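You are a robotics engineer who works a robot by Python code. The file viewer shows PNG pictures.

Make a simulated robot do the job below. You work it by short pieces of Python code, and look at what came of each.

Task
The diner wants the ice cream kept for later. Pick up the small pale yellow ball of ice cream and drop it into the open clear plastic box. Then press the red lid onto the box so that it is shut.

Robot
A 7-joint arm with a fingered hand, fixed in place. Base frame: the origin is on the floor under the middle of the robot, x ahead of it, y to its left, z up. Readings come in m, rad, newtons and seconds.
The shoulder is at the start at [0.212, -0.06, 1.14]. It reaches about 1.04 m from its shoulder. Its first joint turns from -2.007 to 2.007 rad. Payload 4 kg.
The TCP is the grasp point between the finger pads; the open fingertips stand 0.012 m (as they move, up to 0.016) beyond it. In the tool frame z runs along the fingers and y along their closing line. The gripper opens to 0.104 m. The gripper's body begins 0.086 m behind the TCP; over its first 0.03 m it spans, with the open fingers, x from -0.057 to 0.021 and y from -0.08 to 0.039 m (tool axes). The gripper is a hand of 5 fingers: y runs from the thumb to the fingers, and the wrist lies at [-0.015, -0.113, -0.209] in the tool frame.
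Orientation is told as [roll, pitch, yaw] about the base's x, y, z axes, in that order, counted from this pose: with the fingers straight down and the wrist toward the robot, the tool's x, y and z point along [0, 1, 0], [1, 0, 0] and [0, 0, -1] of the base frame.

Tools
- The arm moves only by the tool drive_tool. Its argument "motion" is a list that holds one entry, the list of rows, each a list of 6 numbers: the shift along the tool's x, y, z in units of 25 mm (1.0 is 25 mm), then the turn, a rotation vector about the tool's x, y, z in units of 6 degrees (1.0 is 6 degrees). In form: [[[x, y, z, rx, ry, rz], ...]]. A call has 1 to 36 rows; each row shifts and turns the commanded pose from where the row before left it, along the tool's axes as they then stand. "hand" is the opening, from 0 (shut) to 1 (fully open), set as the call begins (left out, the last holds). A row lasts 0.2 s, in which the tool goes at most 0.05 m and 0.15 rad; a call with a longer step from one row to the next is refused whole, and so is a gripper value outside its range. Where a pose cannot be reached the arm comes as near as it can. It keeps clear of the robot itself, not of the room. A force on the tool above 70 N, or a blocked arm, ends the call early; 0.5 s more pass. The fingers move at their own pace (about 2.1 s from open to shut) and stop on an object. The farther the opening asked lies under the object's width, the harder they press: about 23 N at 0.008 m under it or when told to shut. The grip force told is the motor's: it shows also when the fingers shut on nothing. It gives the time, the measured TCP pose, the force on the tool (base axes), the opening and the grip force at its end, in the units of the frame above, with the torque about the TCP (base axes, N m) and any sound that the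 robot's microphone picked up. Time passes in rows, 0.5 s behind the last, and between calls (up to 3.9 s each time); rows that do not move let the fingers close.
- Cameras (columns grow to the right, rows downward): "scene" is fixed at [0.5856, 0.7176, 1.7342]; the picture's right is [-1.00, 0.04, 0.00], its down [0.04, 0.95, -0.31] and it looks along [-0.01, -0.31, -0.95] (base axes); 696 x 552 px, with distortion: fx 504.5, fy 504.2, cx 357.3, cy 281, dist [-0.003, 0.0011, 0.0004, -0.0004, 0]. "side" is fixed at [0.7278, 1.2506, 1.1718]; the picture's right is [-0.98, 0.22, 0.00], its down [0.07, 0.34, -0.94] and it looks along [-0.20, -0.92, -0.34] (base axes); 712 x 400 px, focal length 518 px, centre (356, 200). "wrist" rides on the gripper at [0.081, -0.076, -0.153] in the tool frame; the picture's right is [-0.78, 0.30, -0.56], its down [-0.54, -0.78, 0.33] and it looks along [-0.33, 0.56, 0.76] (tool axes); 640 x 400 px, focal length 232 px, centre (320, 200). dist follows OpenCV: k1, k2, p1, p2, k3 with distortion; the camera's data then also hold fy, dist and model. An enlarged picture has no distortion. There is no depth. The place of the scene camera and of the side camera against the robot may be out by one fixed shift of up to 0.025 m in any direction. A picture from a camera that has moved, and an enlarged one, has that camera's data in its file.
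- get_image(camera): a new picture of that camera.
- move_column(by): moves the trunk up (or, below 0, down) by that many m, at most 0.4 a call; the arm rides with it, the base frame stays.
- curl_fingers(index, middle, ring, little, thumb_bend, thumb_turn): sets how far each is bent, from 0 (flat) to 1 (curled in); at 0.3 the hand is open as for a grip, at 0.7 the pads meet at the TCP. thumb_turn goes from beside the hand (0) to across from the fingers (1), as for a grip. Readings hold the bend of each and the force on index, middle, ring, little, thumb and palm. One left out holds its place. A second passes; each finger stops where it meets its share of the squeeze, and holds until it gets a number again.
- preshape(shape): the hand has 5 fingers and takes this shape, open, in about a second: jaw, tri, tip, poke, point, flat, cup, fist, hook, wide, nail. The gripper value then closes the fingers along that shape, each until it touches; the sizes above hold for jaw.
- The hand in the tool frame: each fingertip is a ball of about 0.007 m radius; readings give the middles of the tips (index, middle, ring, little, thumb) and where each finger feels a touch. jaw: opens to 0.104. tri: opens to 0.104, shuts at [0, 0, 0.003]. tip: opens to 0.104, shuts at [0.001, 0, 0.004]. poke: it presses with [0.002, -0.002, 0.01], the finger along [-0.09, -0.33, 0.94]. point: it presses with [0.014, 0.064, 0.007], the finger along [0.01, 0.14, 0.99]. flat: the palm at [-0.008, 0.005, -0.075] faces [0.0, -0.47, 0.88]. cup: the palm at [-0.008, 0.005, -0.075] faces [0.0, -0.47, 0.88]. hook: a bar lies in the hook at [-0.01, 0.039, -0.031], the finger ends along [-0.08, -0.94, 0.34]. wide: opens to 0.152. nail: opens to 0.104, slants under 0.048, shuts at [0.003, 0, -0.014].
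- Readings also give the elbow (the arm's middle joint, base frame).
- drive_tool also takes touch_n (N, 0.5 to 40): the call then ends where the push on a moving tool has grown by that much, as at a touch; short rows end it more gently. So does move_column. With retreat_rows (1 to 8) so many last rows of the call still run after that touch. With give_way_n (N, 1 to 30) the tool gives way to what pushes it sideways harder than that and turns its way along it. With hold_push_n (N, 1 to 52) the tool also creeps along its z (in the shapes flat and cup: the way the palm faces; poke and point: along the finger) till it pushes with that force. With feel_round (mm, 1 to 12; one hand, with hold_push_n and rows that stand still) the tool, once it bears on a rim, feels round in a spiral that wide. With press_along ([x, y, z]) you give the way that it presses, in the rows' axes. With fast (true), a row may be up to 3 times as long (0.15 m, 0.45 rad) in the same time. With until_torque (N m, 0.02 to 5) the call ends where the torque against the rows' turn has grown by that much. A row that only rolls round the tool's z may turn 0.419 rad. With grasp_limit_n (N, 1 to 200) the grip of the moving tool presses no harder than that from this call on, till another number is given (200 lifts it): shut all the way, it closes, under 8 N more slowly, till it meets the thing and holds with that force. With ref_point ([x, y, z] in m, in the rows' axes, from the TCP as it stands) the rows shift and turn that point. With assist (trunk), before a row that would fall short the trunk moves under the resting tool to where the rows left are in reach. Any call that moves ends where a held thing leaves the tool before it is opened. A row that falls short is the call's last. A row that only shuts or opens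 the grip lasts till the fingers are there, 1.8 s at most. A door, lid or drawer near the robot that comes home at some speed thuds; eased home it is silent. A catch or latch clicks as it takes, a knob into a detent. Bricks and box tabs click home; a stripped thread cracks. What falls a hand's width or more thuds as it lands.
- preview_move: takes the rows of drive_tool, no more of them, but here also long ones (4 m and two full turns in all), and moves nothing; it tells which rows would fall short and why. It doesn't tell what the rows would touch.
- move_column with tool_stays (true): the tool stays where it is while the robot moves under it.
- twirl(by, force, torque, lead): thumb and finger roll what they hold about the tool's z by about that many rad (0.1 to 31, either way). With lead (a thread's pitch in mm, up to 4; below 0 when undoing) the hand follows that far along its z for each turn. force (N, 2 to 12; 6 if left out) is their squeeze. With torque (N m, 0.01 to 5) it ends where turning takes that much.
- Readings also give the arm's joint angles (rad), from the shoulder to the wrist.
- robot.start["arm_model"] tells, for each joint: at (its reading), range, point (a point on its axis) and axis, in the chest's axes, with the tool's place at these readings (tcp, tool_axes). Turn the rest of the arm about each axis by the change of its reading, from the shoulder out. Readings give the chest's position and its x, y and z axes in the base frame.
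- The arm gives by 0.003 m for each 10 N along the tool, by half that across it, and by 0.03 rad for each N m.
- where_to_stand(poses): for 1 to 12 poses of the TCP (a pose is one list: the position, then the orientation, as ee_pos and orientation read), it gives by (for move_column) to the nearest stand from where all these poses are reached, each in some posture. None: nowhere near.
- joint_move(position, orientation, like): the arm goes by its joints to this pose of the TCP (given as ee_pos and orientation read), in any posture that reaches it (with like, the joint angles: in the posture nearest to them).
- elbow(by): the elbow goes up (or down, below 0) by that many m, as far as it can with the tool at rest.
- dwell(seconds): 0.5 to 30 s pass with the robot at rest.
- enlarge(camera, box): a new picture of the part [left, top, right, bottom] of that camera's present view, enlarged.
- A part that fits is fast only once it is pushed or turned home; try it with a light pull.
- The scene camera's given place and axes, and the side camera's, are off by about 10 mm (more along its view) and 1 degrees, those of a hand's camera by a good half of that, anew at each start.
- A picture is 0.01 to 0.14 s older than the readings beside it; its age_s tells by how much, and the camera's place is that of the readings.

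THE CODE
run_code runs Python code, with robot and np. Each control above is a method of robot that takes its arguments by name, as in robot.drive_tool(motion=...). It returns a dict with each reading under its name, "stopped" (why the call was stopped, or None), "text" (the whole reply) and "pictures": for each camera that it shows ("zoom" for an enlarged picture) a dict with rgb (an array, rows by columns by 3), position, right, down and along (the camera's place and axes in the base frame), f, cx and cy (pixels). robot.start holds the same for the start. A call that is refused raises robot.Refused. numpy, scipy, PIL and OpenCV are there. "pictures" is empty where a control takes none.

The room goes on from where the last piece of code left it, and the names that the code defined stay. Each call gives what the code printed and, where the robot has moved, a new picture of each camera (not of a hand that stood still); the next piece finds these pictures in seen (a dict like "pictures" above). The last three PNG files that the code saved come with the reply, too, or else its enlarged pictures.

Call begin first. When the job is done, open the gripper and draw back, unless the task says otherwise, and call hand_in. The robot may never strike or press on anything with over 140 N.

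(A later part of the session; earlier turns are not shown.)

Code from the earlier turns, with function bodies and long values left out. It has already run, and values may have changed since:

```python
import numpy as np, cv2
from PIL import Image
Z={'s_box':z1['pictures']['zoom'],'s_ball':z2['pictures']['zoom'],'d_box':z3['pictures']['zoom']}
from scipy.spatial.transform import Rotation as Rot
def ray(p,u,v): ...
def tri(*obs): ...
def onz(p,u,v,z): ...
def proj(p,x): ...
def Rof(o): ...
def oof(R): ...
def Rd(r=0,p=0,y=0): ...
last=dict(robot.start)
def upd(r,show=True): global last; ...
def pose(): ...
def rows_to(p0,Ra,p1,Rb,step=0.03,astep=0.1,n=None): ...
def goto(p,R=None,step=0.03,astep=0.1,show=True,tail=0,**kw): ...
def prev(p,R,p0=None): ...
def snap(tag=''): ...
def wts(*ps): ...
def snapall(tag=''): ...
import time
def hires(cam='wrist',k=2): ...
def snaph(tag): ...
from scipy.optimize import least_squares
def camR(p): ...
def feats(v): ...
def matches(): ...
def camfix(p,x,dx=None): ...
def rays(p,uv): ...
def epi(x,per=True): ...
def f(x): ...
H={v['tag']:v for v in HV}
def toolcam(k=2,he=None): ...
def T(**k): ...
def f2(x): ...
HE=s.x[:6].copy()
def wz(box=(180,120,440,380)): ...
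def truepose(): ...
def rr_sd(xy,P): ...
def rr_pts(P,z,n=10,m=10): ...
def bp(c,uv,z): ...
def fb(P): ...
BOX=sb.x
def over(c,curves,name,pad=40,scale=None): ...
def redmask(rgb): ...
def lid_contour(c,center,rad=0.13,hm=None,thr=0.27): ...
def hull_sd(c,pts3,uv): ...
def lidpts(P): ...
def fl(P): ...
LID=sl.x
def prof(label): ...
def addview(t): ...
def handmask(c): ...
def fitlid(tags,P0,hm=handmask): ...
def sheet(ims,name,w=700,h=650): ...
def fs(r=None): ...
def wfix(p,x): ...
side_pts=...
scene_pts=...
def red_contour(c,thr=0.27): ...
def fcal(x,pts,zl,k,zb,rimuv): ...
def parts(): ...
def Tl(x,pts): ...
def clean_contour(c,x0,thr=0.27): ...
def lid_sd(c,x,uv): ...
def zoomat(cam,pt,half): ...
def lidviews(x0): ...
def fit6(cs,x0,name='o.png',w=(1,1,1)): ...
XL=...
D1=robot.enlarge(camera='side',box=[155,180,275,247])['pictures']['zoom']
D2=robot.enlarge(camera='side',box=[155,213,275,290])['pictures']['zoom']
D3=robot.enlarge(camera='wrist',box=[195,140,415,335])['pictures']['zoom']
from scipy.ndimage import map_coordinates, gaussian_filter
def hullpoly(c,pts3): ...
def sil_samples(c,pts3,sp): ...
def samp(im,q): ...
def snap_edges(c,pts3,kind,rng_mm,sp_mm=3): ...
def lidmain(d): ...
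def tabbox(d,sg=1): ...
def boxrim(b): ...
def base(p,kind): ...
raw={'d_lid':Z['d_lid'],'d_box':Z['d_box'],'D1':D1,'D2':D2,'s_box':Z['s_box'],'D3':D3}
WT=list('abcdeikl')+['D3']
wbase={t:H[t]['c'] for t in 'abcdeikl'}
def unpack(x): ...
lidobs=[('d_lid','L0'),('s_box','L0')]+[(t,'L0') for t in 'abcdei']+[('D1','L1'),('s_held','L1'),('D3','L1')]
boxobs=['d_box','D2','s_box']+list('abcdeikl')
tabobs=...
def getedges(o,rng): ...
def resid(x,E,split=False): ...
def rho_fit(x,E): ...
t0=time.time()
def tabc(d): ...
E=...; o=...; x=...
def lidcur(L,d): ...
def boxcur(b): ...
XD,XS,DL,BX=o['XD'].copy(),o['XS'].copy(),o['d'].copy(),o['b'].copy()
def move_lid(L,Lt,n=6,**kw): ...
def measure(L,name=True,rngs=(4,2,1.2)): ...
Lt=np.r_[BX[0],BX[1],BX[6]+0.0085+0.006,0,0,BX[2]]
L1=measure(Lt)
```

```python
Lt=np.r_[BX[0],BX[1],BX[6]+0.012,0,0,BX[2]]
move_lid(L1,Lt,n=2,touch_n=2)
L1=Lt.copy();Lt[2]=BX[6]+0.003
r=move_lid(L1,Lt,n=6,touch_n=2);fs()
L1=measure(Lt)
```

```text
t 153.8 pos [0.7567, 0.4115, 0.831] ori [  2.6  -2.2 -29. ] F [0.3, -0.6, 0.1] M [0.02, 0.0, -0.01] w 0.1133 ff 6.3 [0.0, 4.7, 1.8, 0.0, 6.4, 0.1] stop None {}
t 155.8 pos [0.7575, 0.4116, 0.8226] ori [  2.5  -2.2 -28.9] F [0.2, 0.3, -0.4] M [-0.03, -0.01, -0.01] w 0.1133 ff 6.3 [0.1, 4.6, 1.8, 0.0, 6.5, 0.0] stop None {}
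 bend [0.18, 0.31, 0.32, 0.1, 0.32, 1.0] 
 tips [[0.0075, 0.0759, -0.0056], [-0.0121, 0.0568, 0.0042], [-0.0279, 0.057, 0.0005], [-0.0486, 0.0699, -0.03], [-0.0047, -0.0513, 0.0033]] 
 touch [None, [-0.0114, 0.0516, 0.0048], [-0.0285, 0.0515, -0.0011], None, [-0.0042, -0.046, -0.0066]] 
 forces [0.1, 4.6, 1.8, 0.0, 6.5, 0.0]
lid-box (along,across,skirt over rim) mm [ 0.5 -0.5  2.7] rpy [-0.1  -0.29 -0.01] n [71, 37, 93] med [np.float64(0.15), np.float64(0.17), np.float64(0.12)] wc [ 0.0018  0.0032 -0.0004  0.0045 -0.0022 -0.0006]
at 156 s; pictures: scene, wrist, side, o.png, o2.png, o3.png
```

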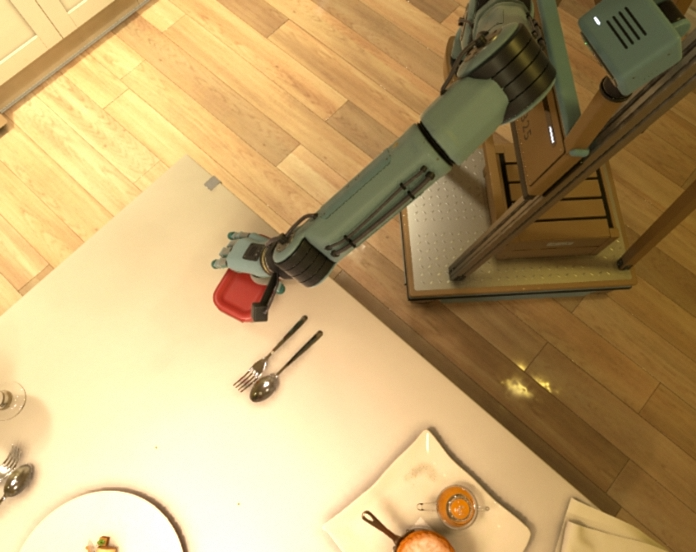

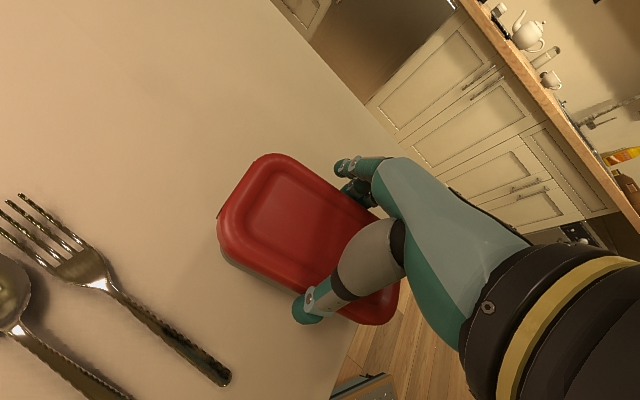

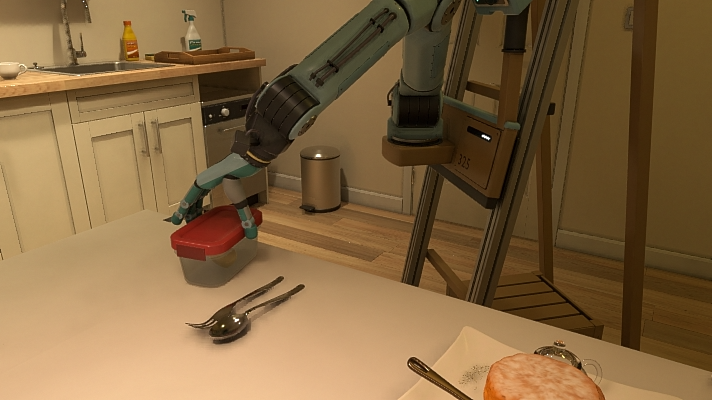

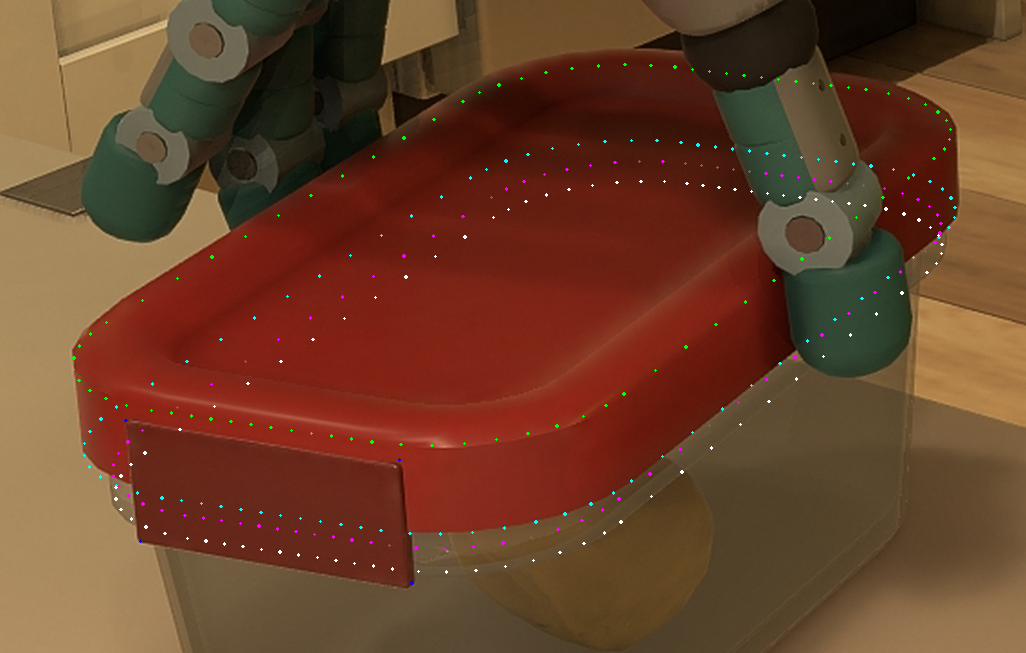

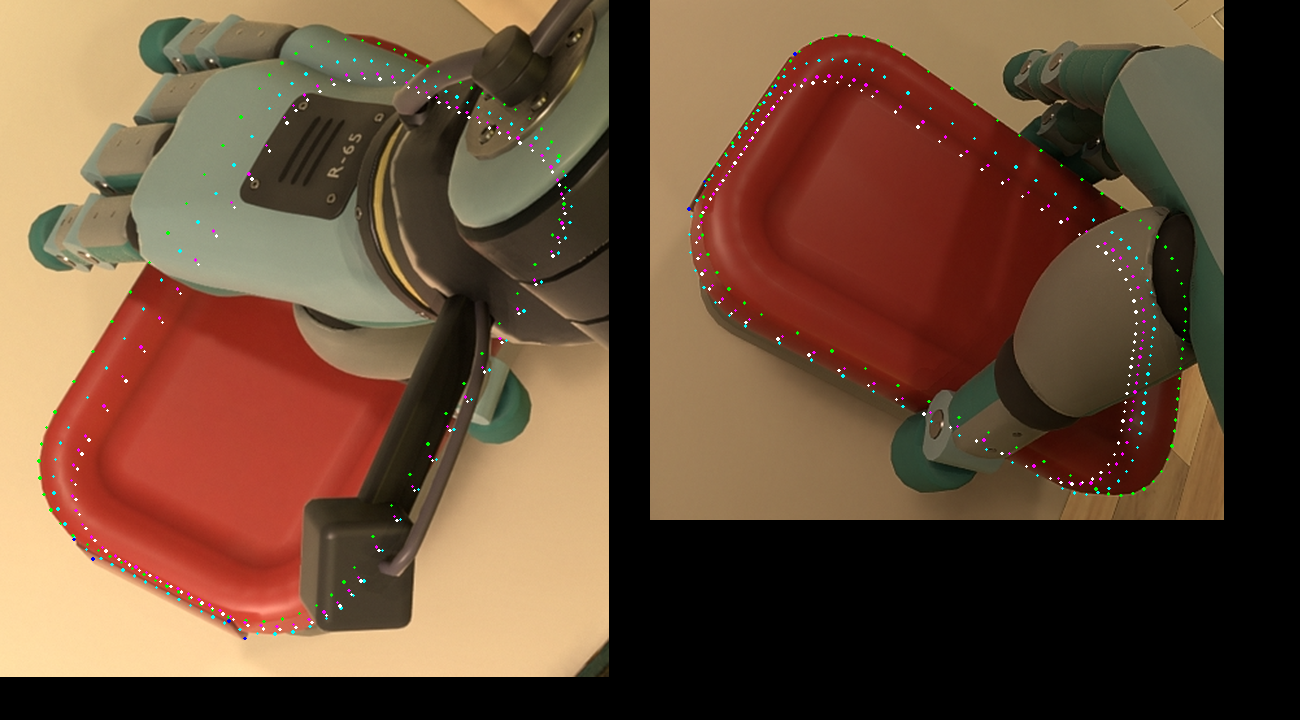

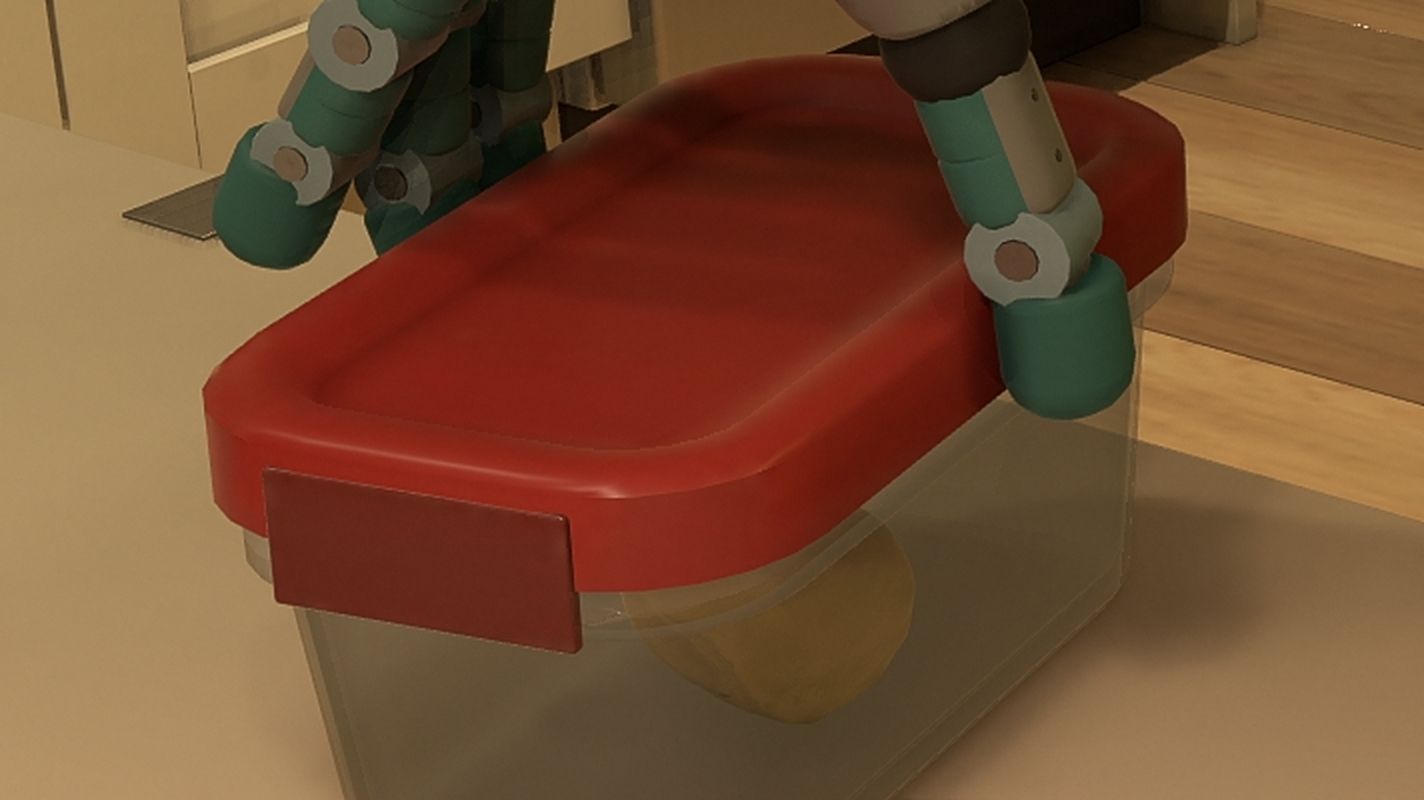

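```python
Lt=np.r_[BX[0],BX[1],BX[6]-0.014,0,0,BX[2]]
z0=truepose()[0][2]
r=move_lid(L1,Lt,n=14,touch_n=3);fs();print(r['text'])
Lg=Lt.copy();Lg[2]=L1[2]+truepose()[0][2]-z0
L1=measure(Lg)
```

```text
t 159.4 pos [0.7549, 0.4127, 0.8084] ori [  2.5  -1.9 -28.9] F [0.5, 0.9, 1.0] M [0.03, 0.02, 0.01] w 0.1133 ff 6.9 [0.0, 4.7, 1.7, 0.0, 6.2, 0.0] stop stopped in row 16: the force on the tool changed by as much as was asked; the commanded pose now lies on the row's line, as far along as the tool got {}
 bend [0.18, 0.31, 0.32, 0.1, 0.32, 1.0] 
 tips [[0.0075, 0.0759, -0.0056], [-0.0121, 0.0568, 0.0042], [-0.0279, 0.057, 0.0005], [-0.0486, 0.0699, -0.03], [-0.0049, -0.0524, 0.0026]] 
 touch [None, [-0.0106, 0.0516, 0.0051], [-0.0282, 0.0517, -0.001], None, [-0.0046, -0.0448, -0.0076]] 
 forces [0.0, 4.7, 1.7, 0.0, 6.2, 0.0]
t: 159.4
ee_pos: [0.7549, 0.4127, 0.8084]
orientation: [0.044, -0.034, -0.504]
contact_force: [0.5, 0.9, 1.0]
mean force: [0.67, -0.28, 2.68]
moment: [0.03, 0.02, 0.01]
width: 0.1133
finger_force: 6.9
shape: fingers
bend: [0.18, 0.31, 0.32, 0.1, 0.32, 1.0]
finger forces: [0.0, 4.7, 1.7, 0.0, 6.2, 0.0]
fingertips: [[0.0075, 0.0759, -0.0056], [-0.0121, 0.0568, 0.0042], [-0.0279, 0.057, 0.0005], [-0.0486, 0.0699, -0.03], [-0.0049, -0.0524, 0.0026]]
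touch: [-, [-0.0106, 0.0516, 0.0051], [-0.0282, 0.0517, -0.001], -, [-0.0046, -0.0448, -0.0076]]
joint angles: [-1.351, 0.88, -0.705, 1.489, -0.206, 0.749, 1.559]
elbow: [0.3479, 0.273, 1.186]
joints allow a turn about the tool's z of: [1.745, -3.84]
trunk travel left (down, up): [-0.474, 0.436]
chest position: [0.2501, 0.0004, 0.939]
chest axes: [[1.0, 0.0, -0.001], [0.0, 1.0, -0.0008], [0.001, 0.0008, 1.0]]
stopped in row 16: the force on the tool changed by as much as was asked; the commanded pose now lies on the row's line, as far along as the tool got
lid-box (along,across,skirt over rim) mm [  0.1   1.6 -11.2] rpy [ 0.37 -0.13  0.04] n [68, 36, 93] med [np.float64(0.07), np.float64(0.09), np.float64(0.06)] wc [ 0.0007  0.0032 -0.0006 -0.0005 -0.0037 -0.0032]
at 159 s; pictures: scene, wrist, side, o.png, o2.png, o3.png
```

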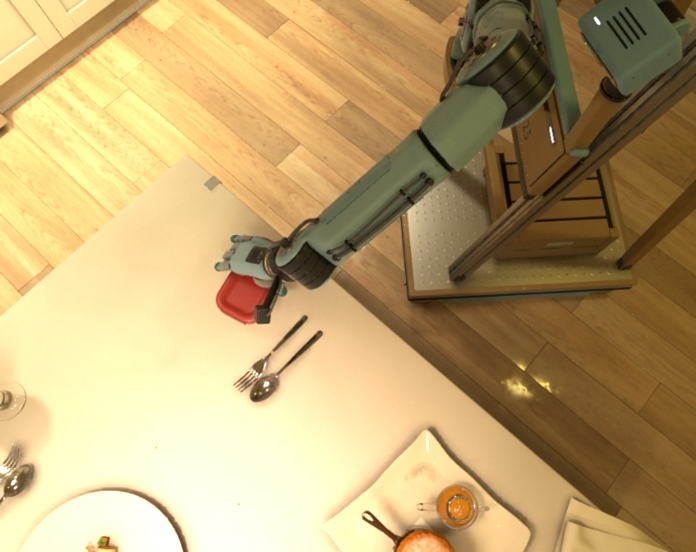

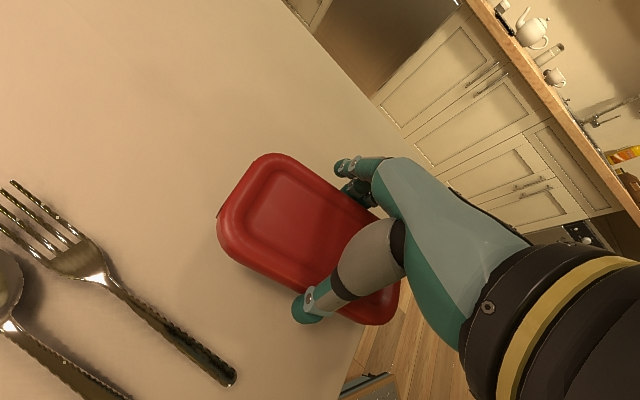

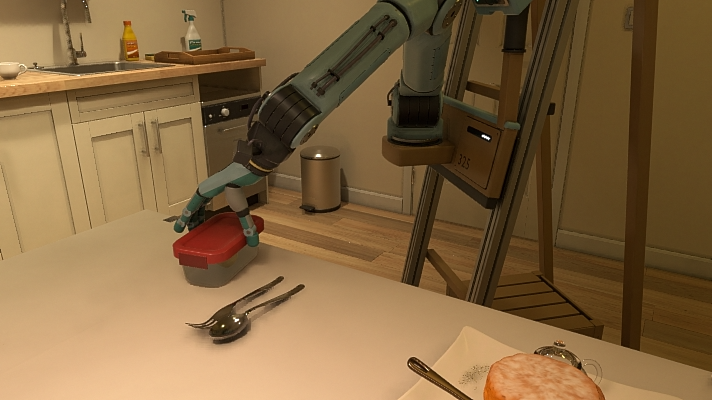

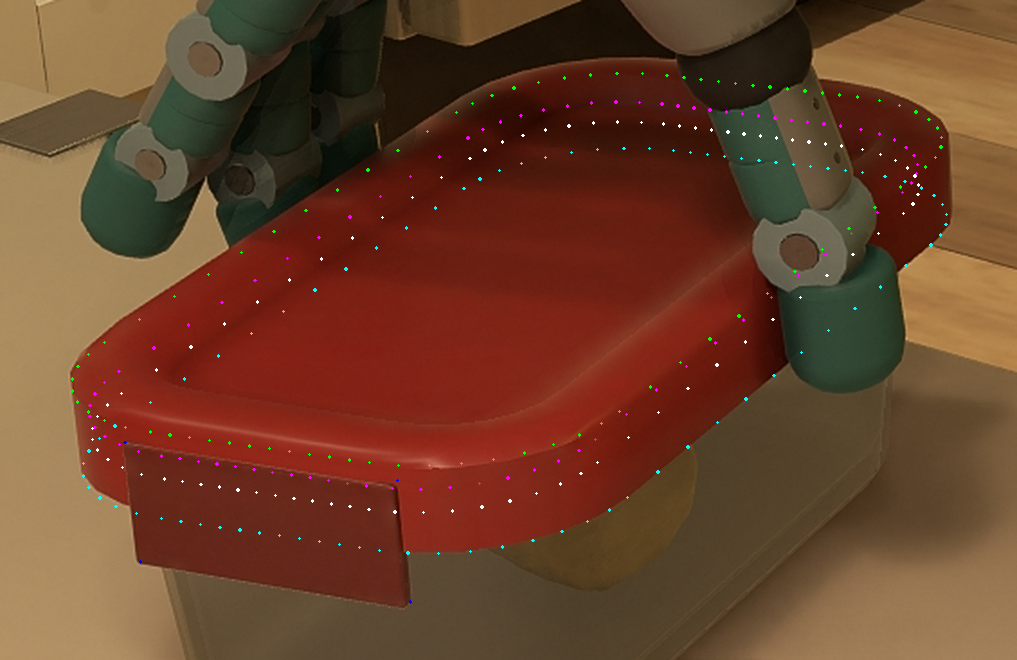

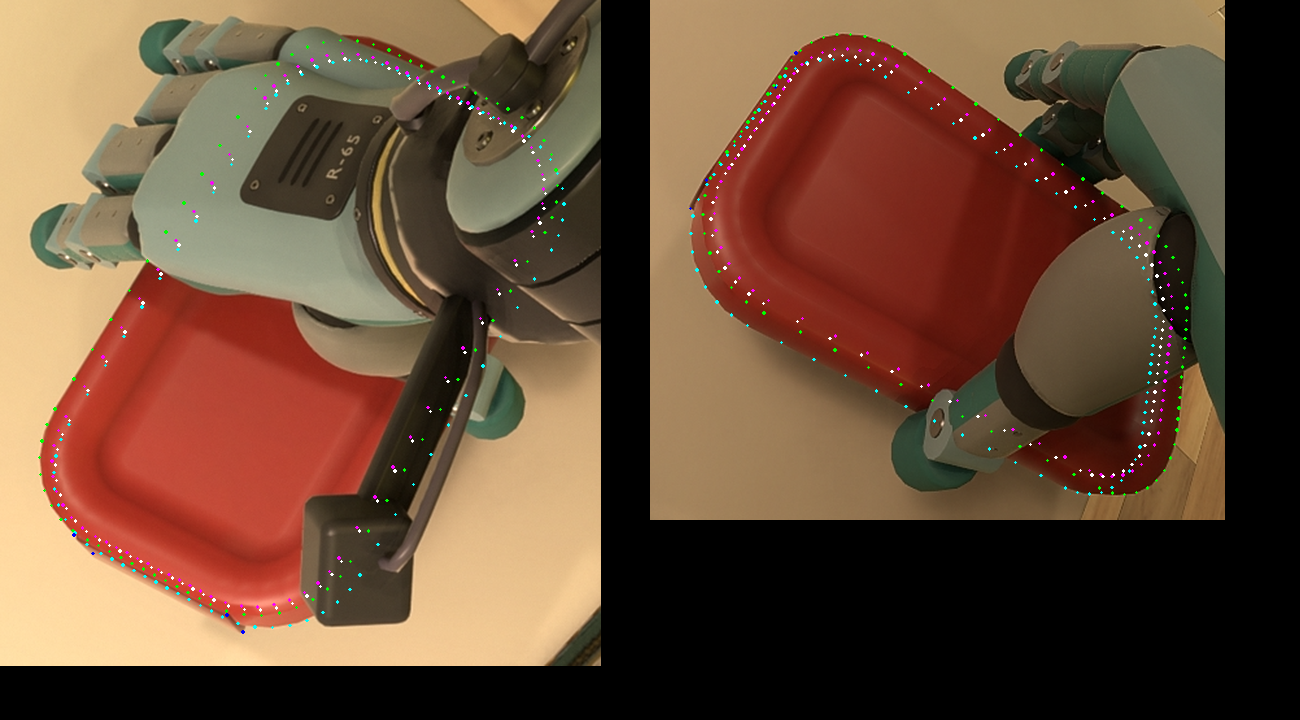

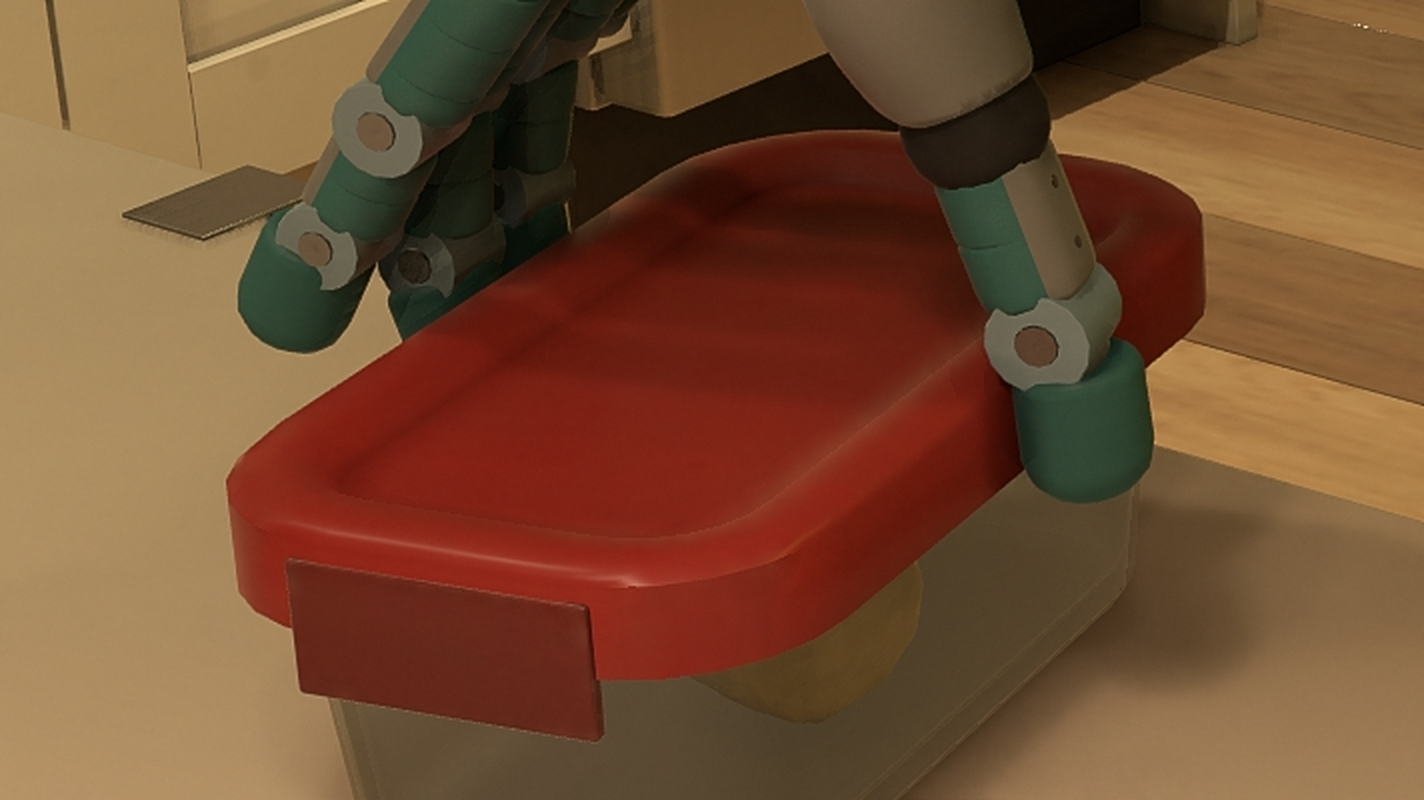

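```python
upd(robot.curl_fingers(index=0.16,middle=0.2,ring=0.2,little=0.1,thumb_bend=0.22));fs()
upd(robot.dwell(seconds=1));fs()
goto(pose()[0]+[0,0,0.03],None,step=0.006,tail=1,touch_n=3)
goto([BX[0],BX[1],0.89],Rd(0,0,-10),step=0.015,tail=1)
upd(robot.preshape(shape='fist'));upd(robot.dwell(seconds=1));fs()
L2=measure(L1)
Image.fromarray(robot.enlarge(camera='side',box=[130,130,300,295])['pictures']['zoom']['rgb']).resize((1424,800),Image.LANCZOS).save('o3.png')
```

```text
t 160.4 pos [0.7562, 0.4123, 0.807] ori [  2.5  -2.2 -28.9] F [-0.6, -0.4, 0.8] M [-0.03, 0.0, 0.02] w 0.1303 ff 0.1 [0.0, 0.0, 0.0, 0.1, 0.0, 0.0] stop None {}
 bend [0.16, 0.2, 0.2, 0.1, 0.13, 1.0] 
 tips [[0.0093, 0.0793, -0.008], [-0.011, 0.0766, 0.0001], [-0.0282, 0.0744, -0.0058], [-0.0486, 0.0699, -0.03], [0.0011, -0.066, -0.0012]] 
 touch None 
 forces [0.0, 0.0, 0.0, 0.1, 0.0, 0.0]
t 161.4 pos [0.7561, 0.4123, 0.807] ori [  2.5  -2.2 -28.9] F [0.3, -0.4, 0.3] M [-0.01, 0.04, 0.02] w 0.1302 ff 0.1 [0.0, 0.0, 0.1, 0.0, 0.0, 0.0] stop None {}
 bend [0.16, 0.2, 0.2, 0.1, 0.19, 0.98] 
 tips [[0.0093, 0.0793, -0.008], [-0.011, 0.0766, 0.0001], [-0.0292, 0.0742, -0.0052], [-0.0486, 0.0699, -0.03], [0.0011, -0.066, -0.0012]] 
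 touch None 
 forces [0.0, 0.0, 0.1, 0.0, 0.0, 0.0]
t 163.1 pos [0.7558, 0.4119, 0.8362] ori [  2.5  -2.2 -28.9] F [0.0, -0.6, 0.4] M [0.0, -0.02, -0.02] w 0.1302 ff 0.0 [0.1, 0.0, 0.0, 0.0, 0.1, 0.0] stop None {}
t 164.6 pos [0.7613, 0.4069, 0.8917] ori [-0.1  0.  -9.8] F [0.3, 0.6, -0.6] M [0.01, 0.01, 0.01] w 0.1303 ff 0.0 [0.1, 0.0, 0.0, 0.1, 0.0, 0.1] stop None {}
t 166.2 pos [0.7611, 0.4069, 0.8916] ori [-0.1  0.  -9.9] F [-0.4, 1.2, 1.0] M [-0.04, -0.04, -0.03] w 0.0 ff 0.0 [0.1, 0.0, 0.1, 0.1, 0.0, 0.0] stop None {}
t 167.2 pos [0.7613, 0.4069, 0.8915] ori [-0.1  0.  -9.9] F [0.0, 0.7, 0.2] M [-0.01, 0.03, -0.03] w 0.0 ff 0.3 [0.1, 0.0, 0.0, 0.0, 0.0, 0.1] stop None {}
 bend [1.0, 1.0, 1.0, 1.0, 0.86, 0.84] 
 tips [[0.0049, -0.0064, -0.0574], [-0.0106, -0.0071, -0.0563], [-0.0254, -0.0106, -0.0618], [-0.0372, -0.0091, -0.067], [0.0201, 0.0179, -0.0187]] 
 touch None 
 forces [0.1, 0.0, 0.0, 0.0, 0.0, 0.1]
lid-box (along,across,skirt over rim) mm [  0.5   0.8 -11.6] rpy [ 0.45 -0.31 -0.  ] n [103, 76, 88] med [np.float64(0.28), np.float64(0.06), np.float64(0.15)] wc [-0.0011  0.0033 -0.0012  0.0007 -0.0081  0.0026]
at 167 s; pictures: scene, wrist, side, o.png, o2.png, o3.png
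```

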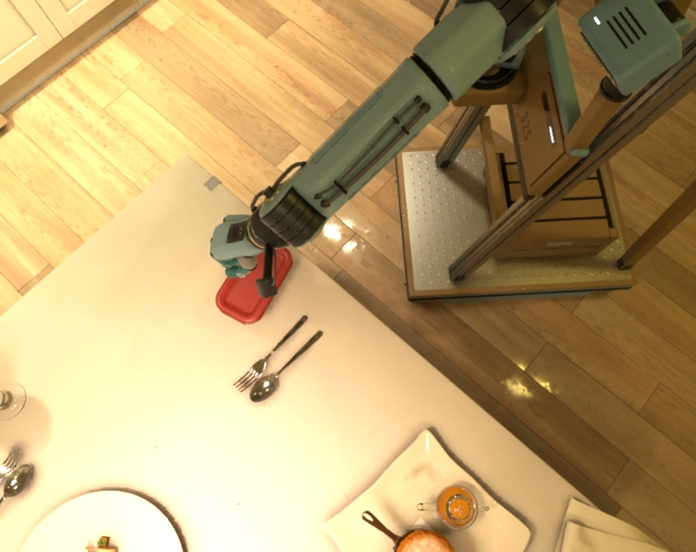

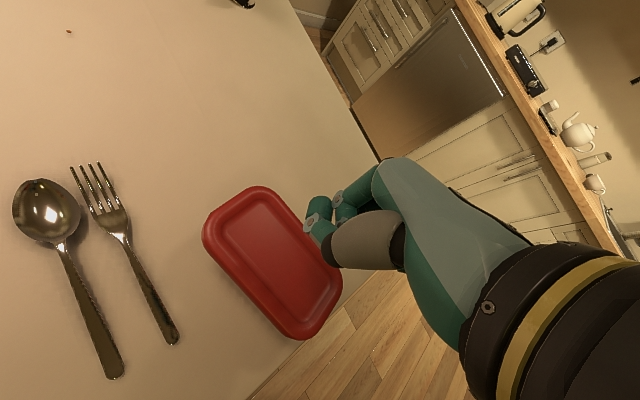

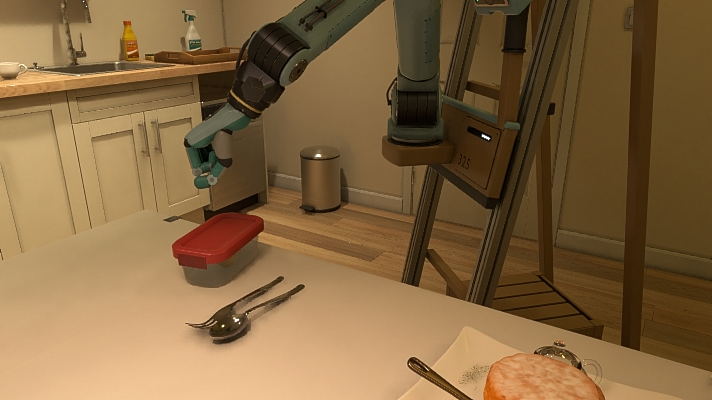

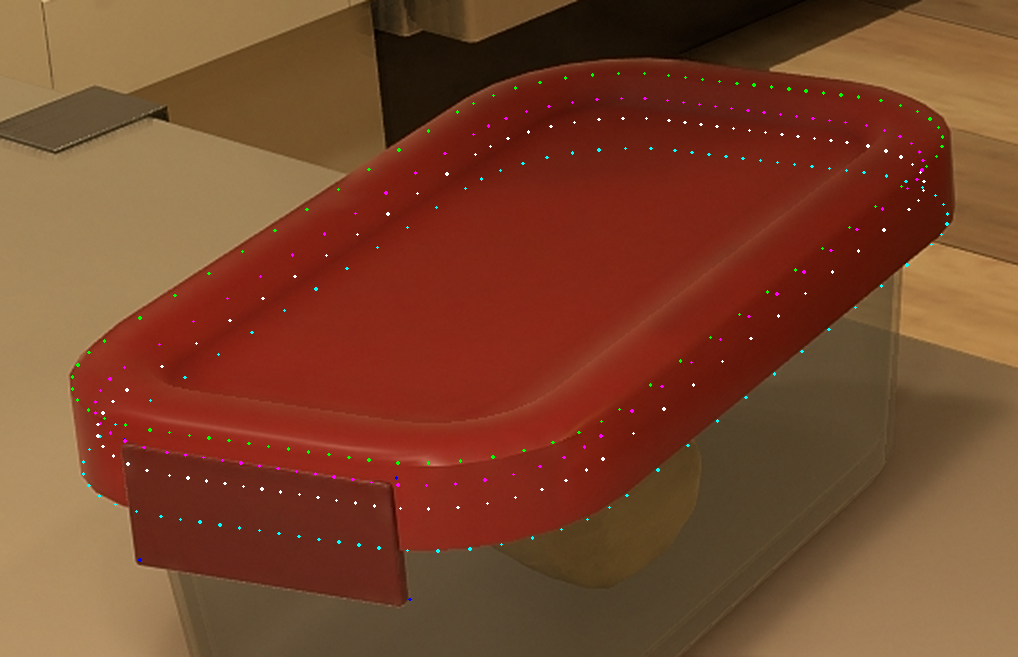

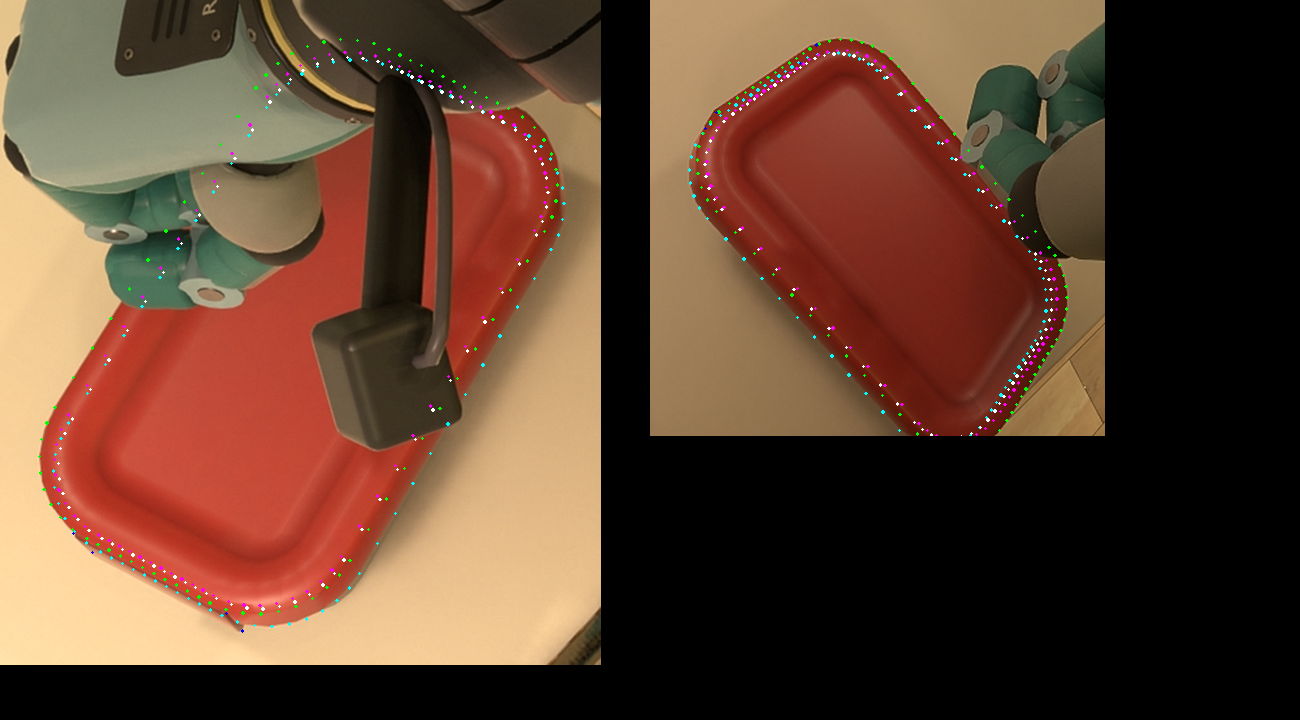

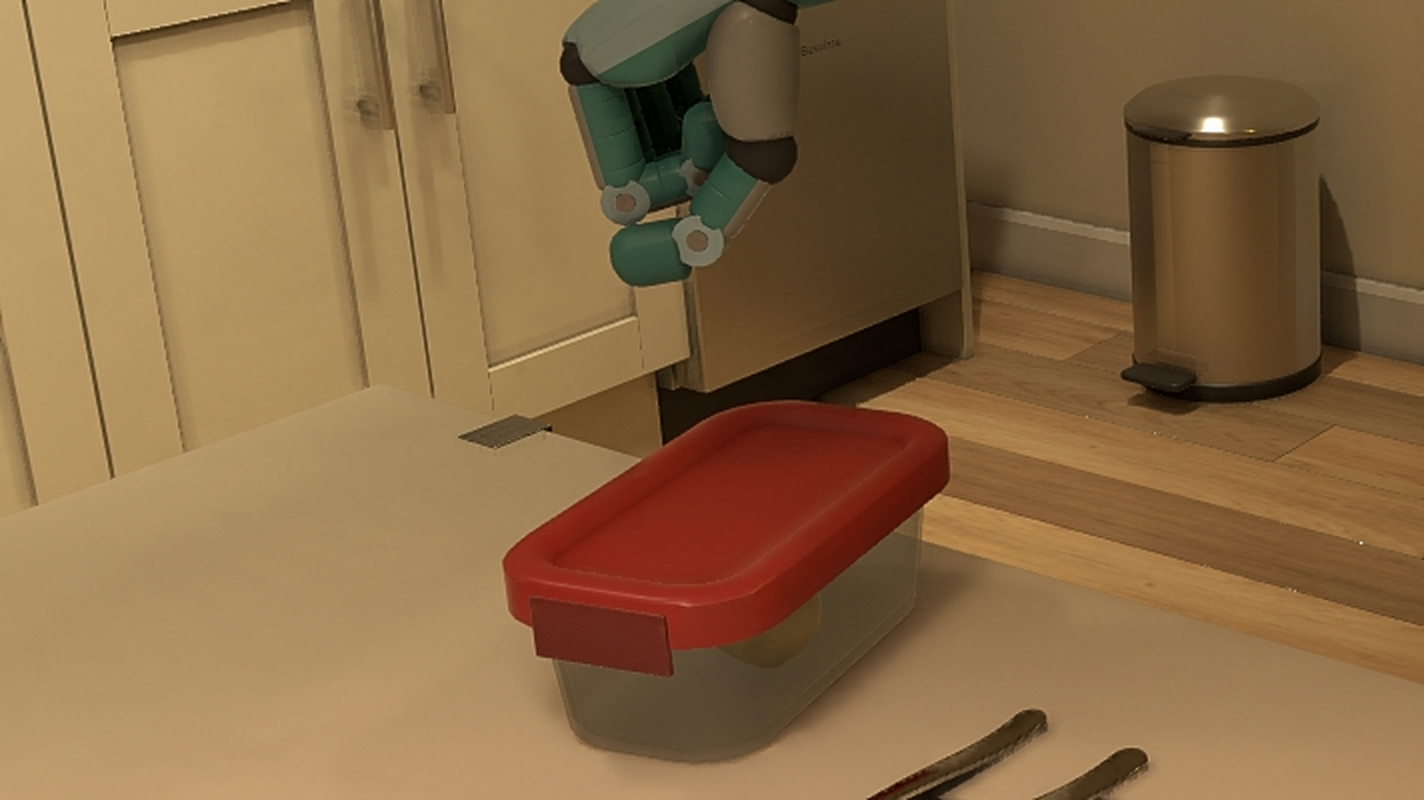

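```python
upd(robot.curl_fingers(index=1,middle=1,ring=1,little=1,thumb_bend=0.1,thumb_turn=0.3));upd(robot.dwell(seconds=1.5));fs()
Rp=Rd(0,0,np.degrees(BX[2])-90)
pk=np.array([L2[0],L2[1],0])-Rp@np.array([-0.008,0.022,0])
goto(pk+[0,0,0.84],Rp,step=0.012,tail=2)
Image.fromarray(robot.enlarge(camera='side',box=[130,150,300,295])['pictures']['zoom']['rgb']).resize((1424,800),Image.LANCZOS).save('o3.png')
```

```text
t 168.6 pos [0.7612, 0.4069, 0.8915] ori [-0.1  0.  -9.9] F [0.3, -0.4, 0.0] M [0.02, -0.01, 0.02] w 0.0786 ff 0.0 [0.0, 0.0, 0.1, 0.0, 0.1, 0.0] stop None {}
t 170.1 pos [0.7612, 0.4069, 0.8915] ori [-0.1  0.  -9.9] F [-1.0, 0.5, 0.0] M [-0.01, -0.04, 0.03] w 0.0884 ff 0.0 [0.1, 0.0, 0.0, 0.1, 0.1, 0.0] stop None {}
 bend [1.0, 1.0, 1.0, 1.0, 0.0, 0.31] 
 tips [[0.0049, -0.0064, -0.0574], [-0.0106, -0.0071, -0.0563], [-0.0254, -0.0106, -0.0618], [-0.0373, -0.0082, -0.0671], [0.0904, -0.0619, -0.0495]] 
 touch None 
 forces [0.1, 0.0, 0.0, 0.1, 0.1, 0.0]
t 171.8 pos [0.7454, 0.4291, 0.839] ori [  0.    0.2 -31.1] F [-0.3, 0.7, 0.2] M [0.0, 0.03, 0.02] w 0.0884 ff 0.0 [0.0, 0.1, 0.1, 0.1, 0.0, 0.0] stop None {}
at 172 s; pictures: scene, wrist, side, o3.png
```

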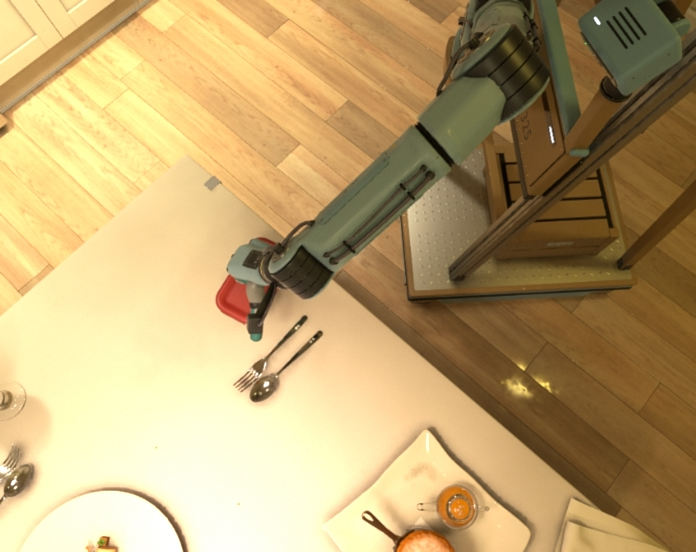

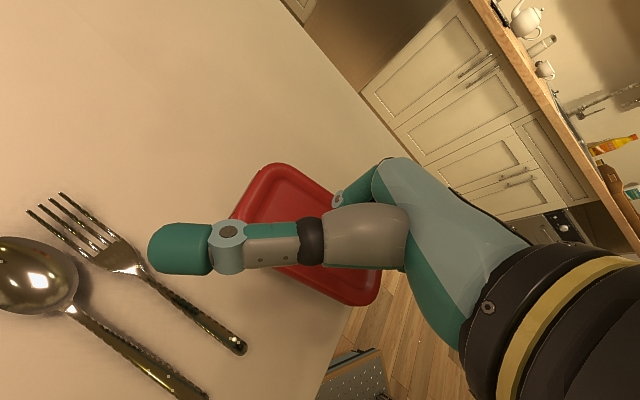

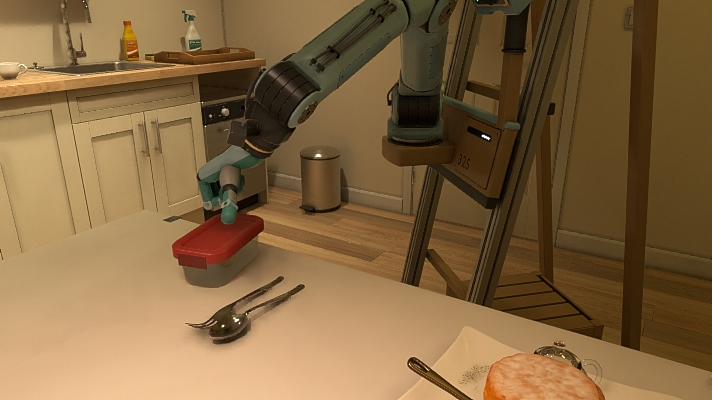

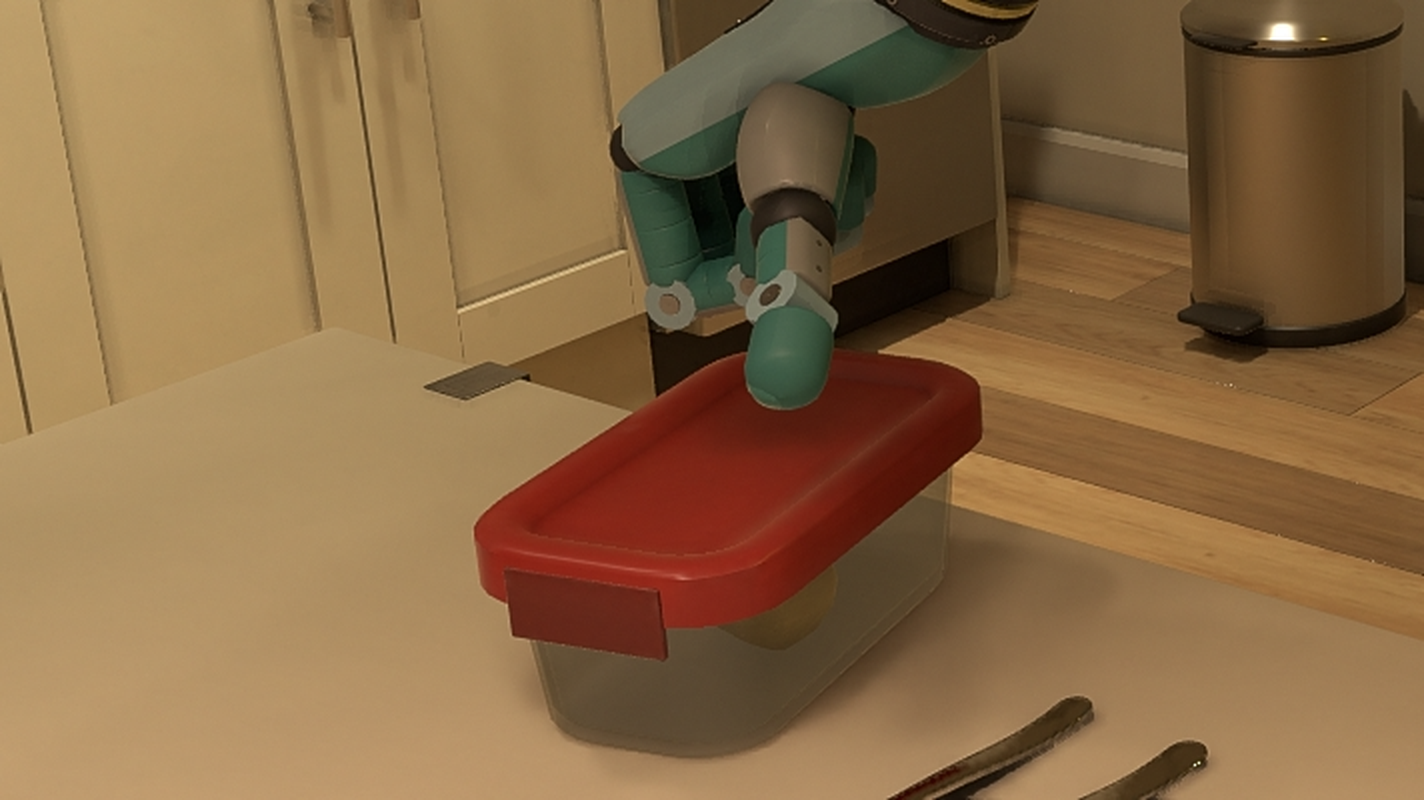

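```python
r=goto(pk+[0,0,0.765],Rp,step=0.004,touch_n=4);fs();print(r['text'])
a,R=pose()
for t in last.get('touch') or []:
    if t is not None: print('contact rel. lid',(Rot.from_euler('z',BX[2]).as_matrix().T@(a+R@np.array(t)-L2[:3])).round(4))
def sidez(name): 
    z=robot.enlarge(camera='side',box=[158,215,278,290])['pictures']['zoom'];Image.fromarray(z['rgb']).resize((1424,800),Image.LANCZOS).save(name);return z
zpre=sidez('o3.png')
```

```text
t 175.4 pos [0.7486, 0.4267, 0.7898] ori [  0.2  -0.3 -30.5] F [0.9, 0.5, 2.1] M [-0.01, 0.0, 0.06] w 0.0884 ff 1.3 [0.0, 2.3, 0.1, 0.0, 0.0, 0.0] stop stopped in row 15: the force on the tool changed by as much as was asked; the commanded pose now lies on the row's line, as far along as the tool got {}
 bend [1.0, 1.0, 1.0, 1.0, 0.0, 0.31] 
 tips [[0.0049, -0.0064, -0.0574], [-0.0091, -0.0064, -0.0584], [-0.0254, -0.0106, -0.0618], [-0.0373, -0.0082, -0.0671], [0.0904, -0.0619, -0.0495]] 
 touch [None, [-0.0084, 0.0182, -0.026], None, None, None] 
 forces [0.0, 2.3, 0.1, 0.0, 0.0, 0.0]
t: 175.4
ee_pos: [0.7486, 0.4267, 0.7898]
orientation: [0.003, -0.006, -0.533]
contact_force: [0.9, 0.5, 2.1]
moment: [-0.01, 0.0, 0.06]
width: 0.0884
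finger_force: 1.3
shape: fingers
bend: [1.0, 1.0, 1.0, 1.0, 0.0, 0.31]
finger forces: [0.0, 2.3, 0.1, 0.0, 0.0, 0.0]
fingertips: [[0.0049, -0.0064, -0.0574], [-0.0091, -0.0064, -0.0584], [-0.0254, -0.0106, -0.0618], [-0.0373, -0.0082, -0.0671], [0.0904, -0.0619, -0.0495]]
touch: [-, [-0.0084, 0.0182, -0.026], -, -, -]
joint angles: [-1.325, 0.927, -0.668, 1.408, -0.171, 0.836, 1.552]
elbow: [0.3598, 0.2815, 1.169]
joints allow a turn about the tool's z of: [1.396, -3.84]
trunk travel left (down, up): [-0.474, 0.436]
chest position: [0.2501, 0.0004, 0.939]
chest axes: [[1.0, 0.0, -0.0009], [0.0, 1.0, -0.0008], [0.0009, 0.0008, 1.0]]
stopped in row 15: the force on the tool changed by as much as was asked; the commanded pose now lies on the row's line, as far along as the tool got
contact rel. lid [0.0005 0.0022 0.0225]
at 175 s; pictures: scene, wrist, side, o3.png
```

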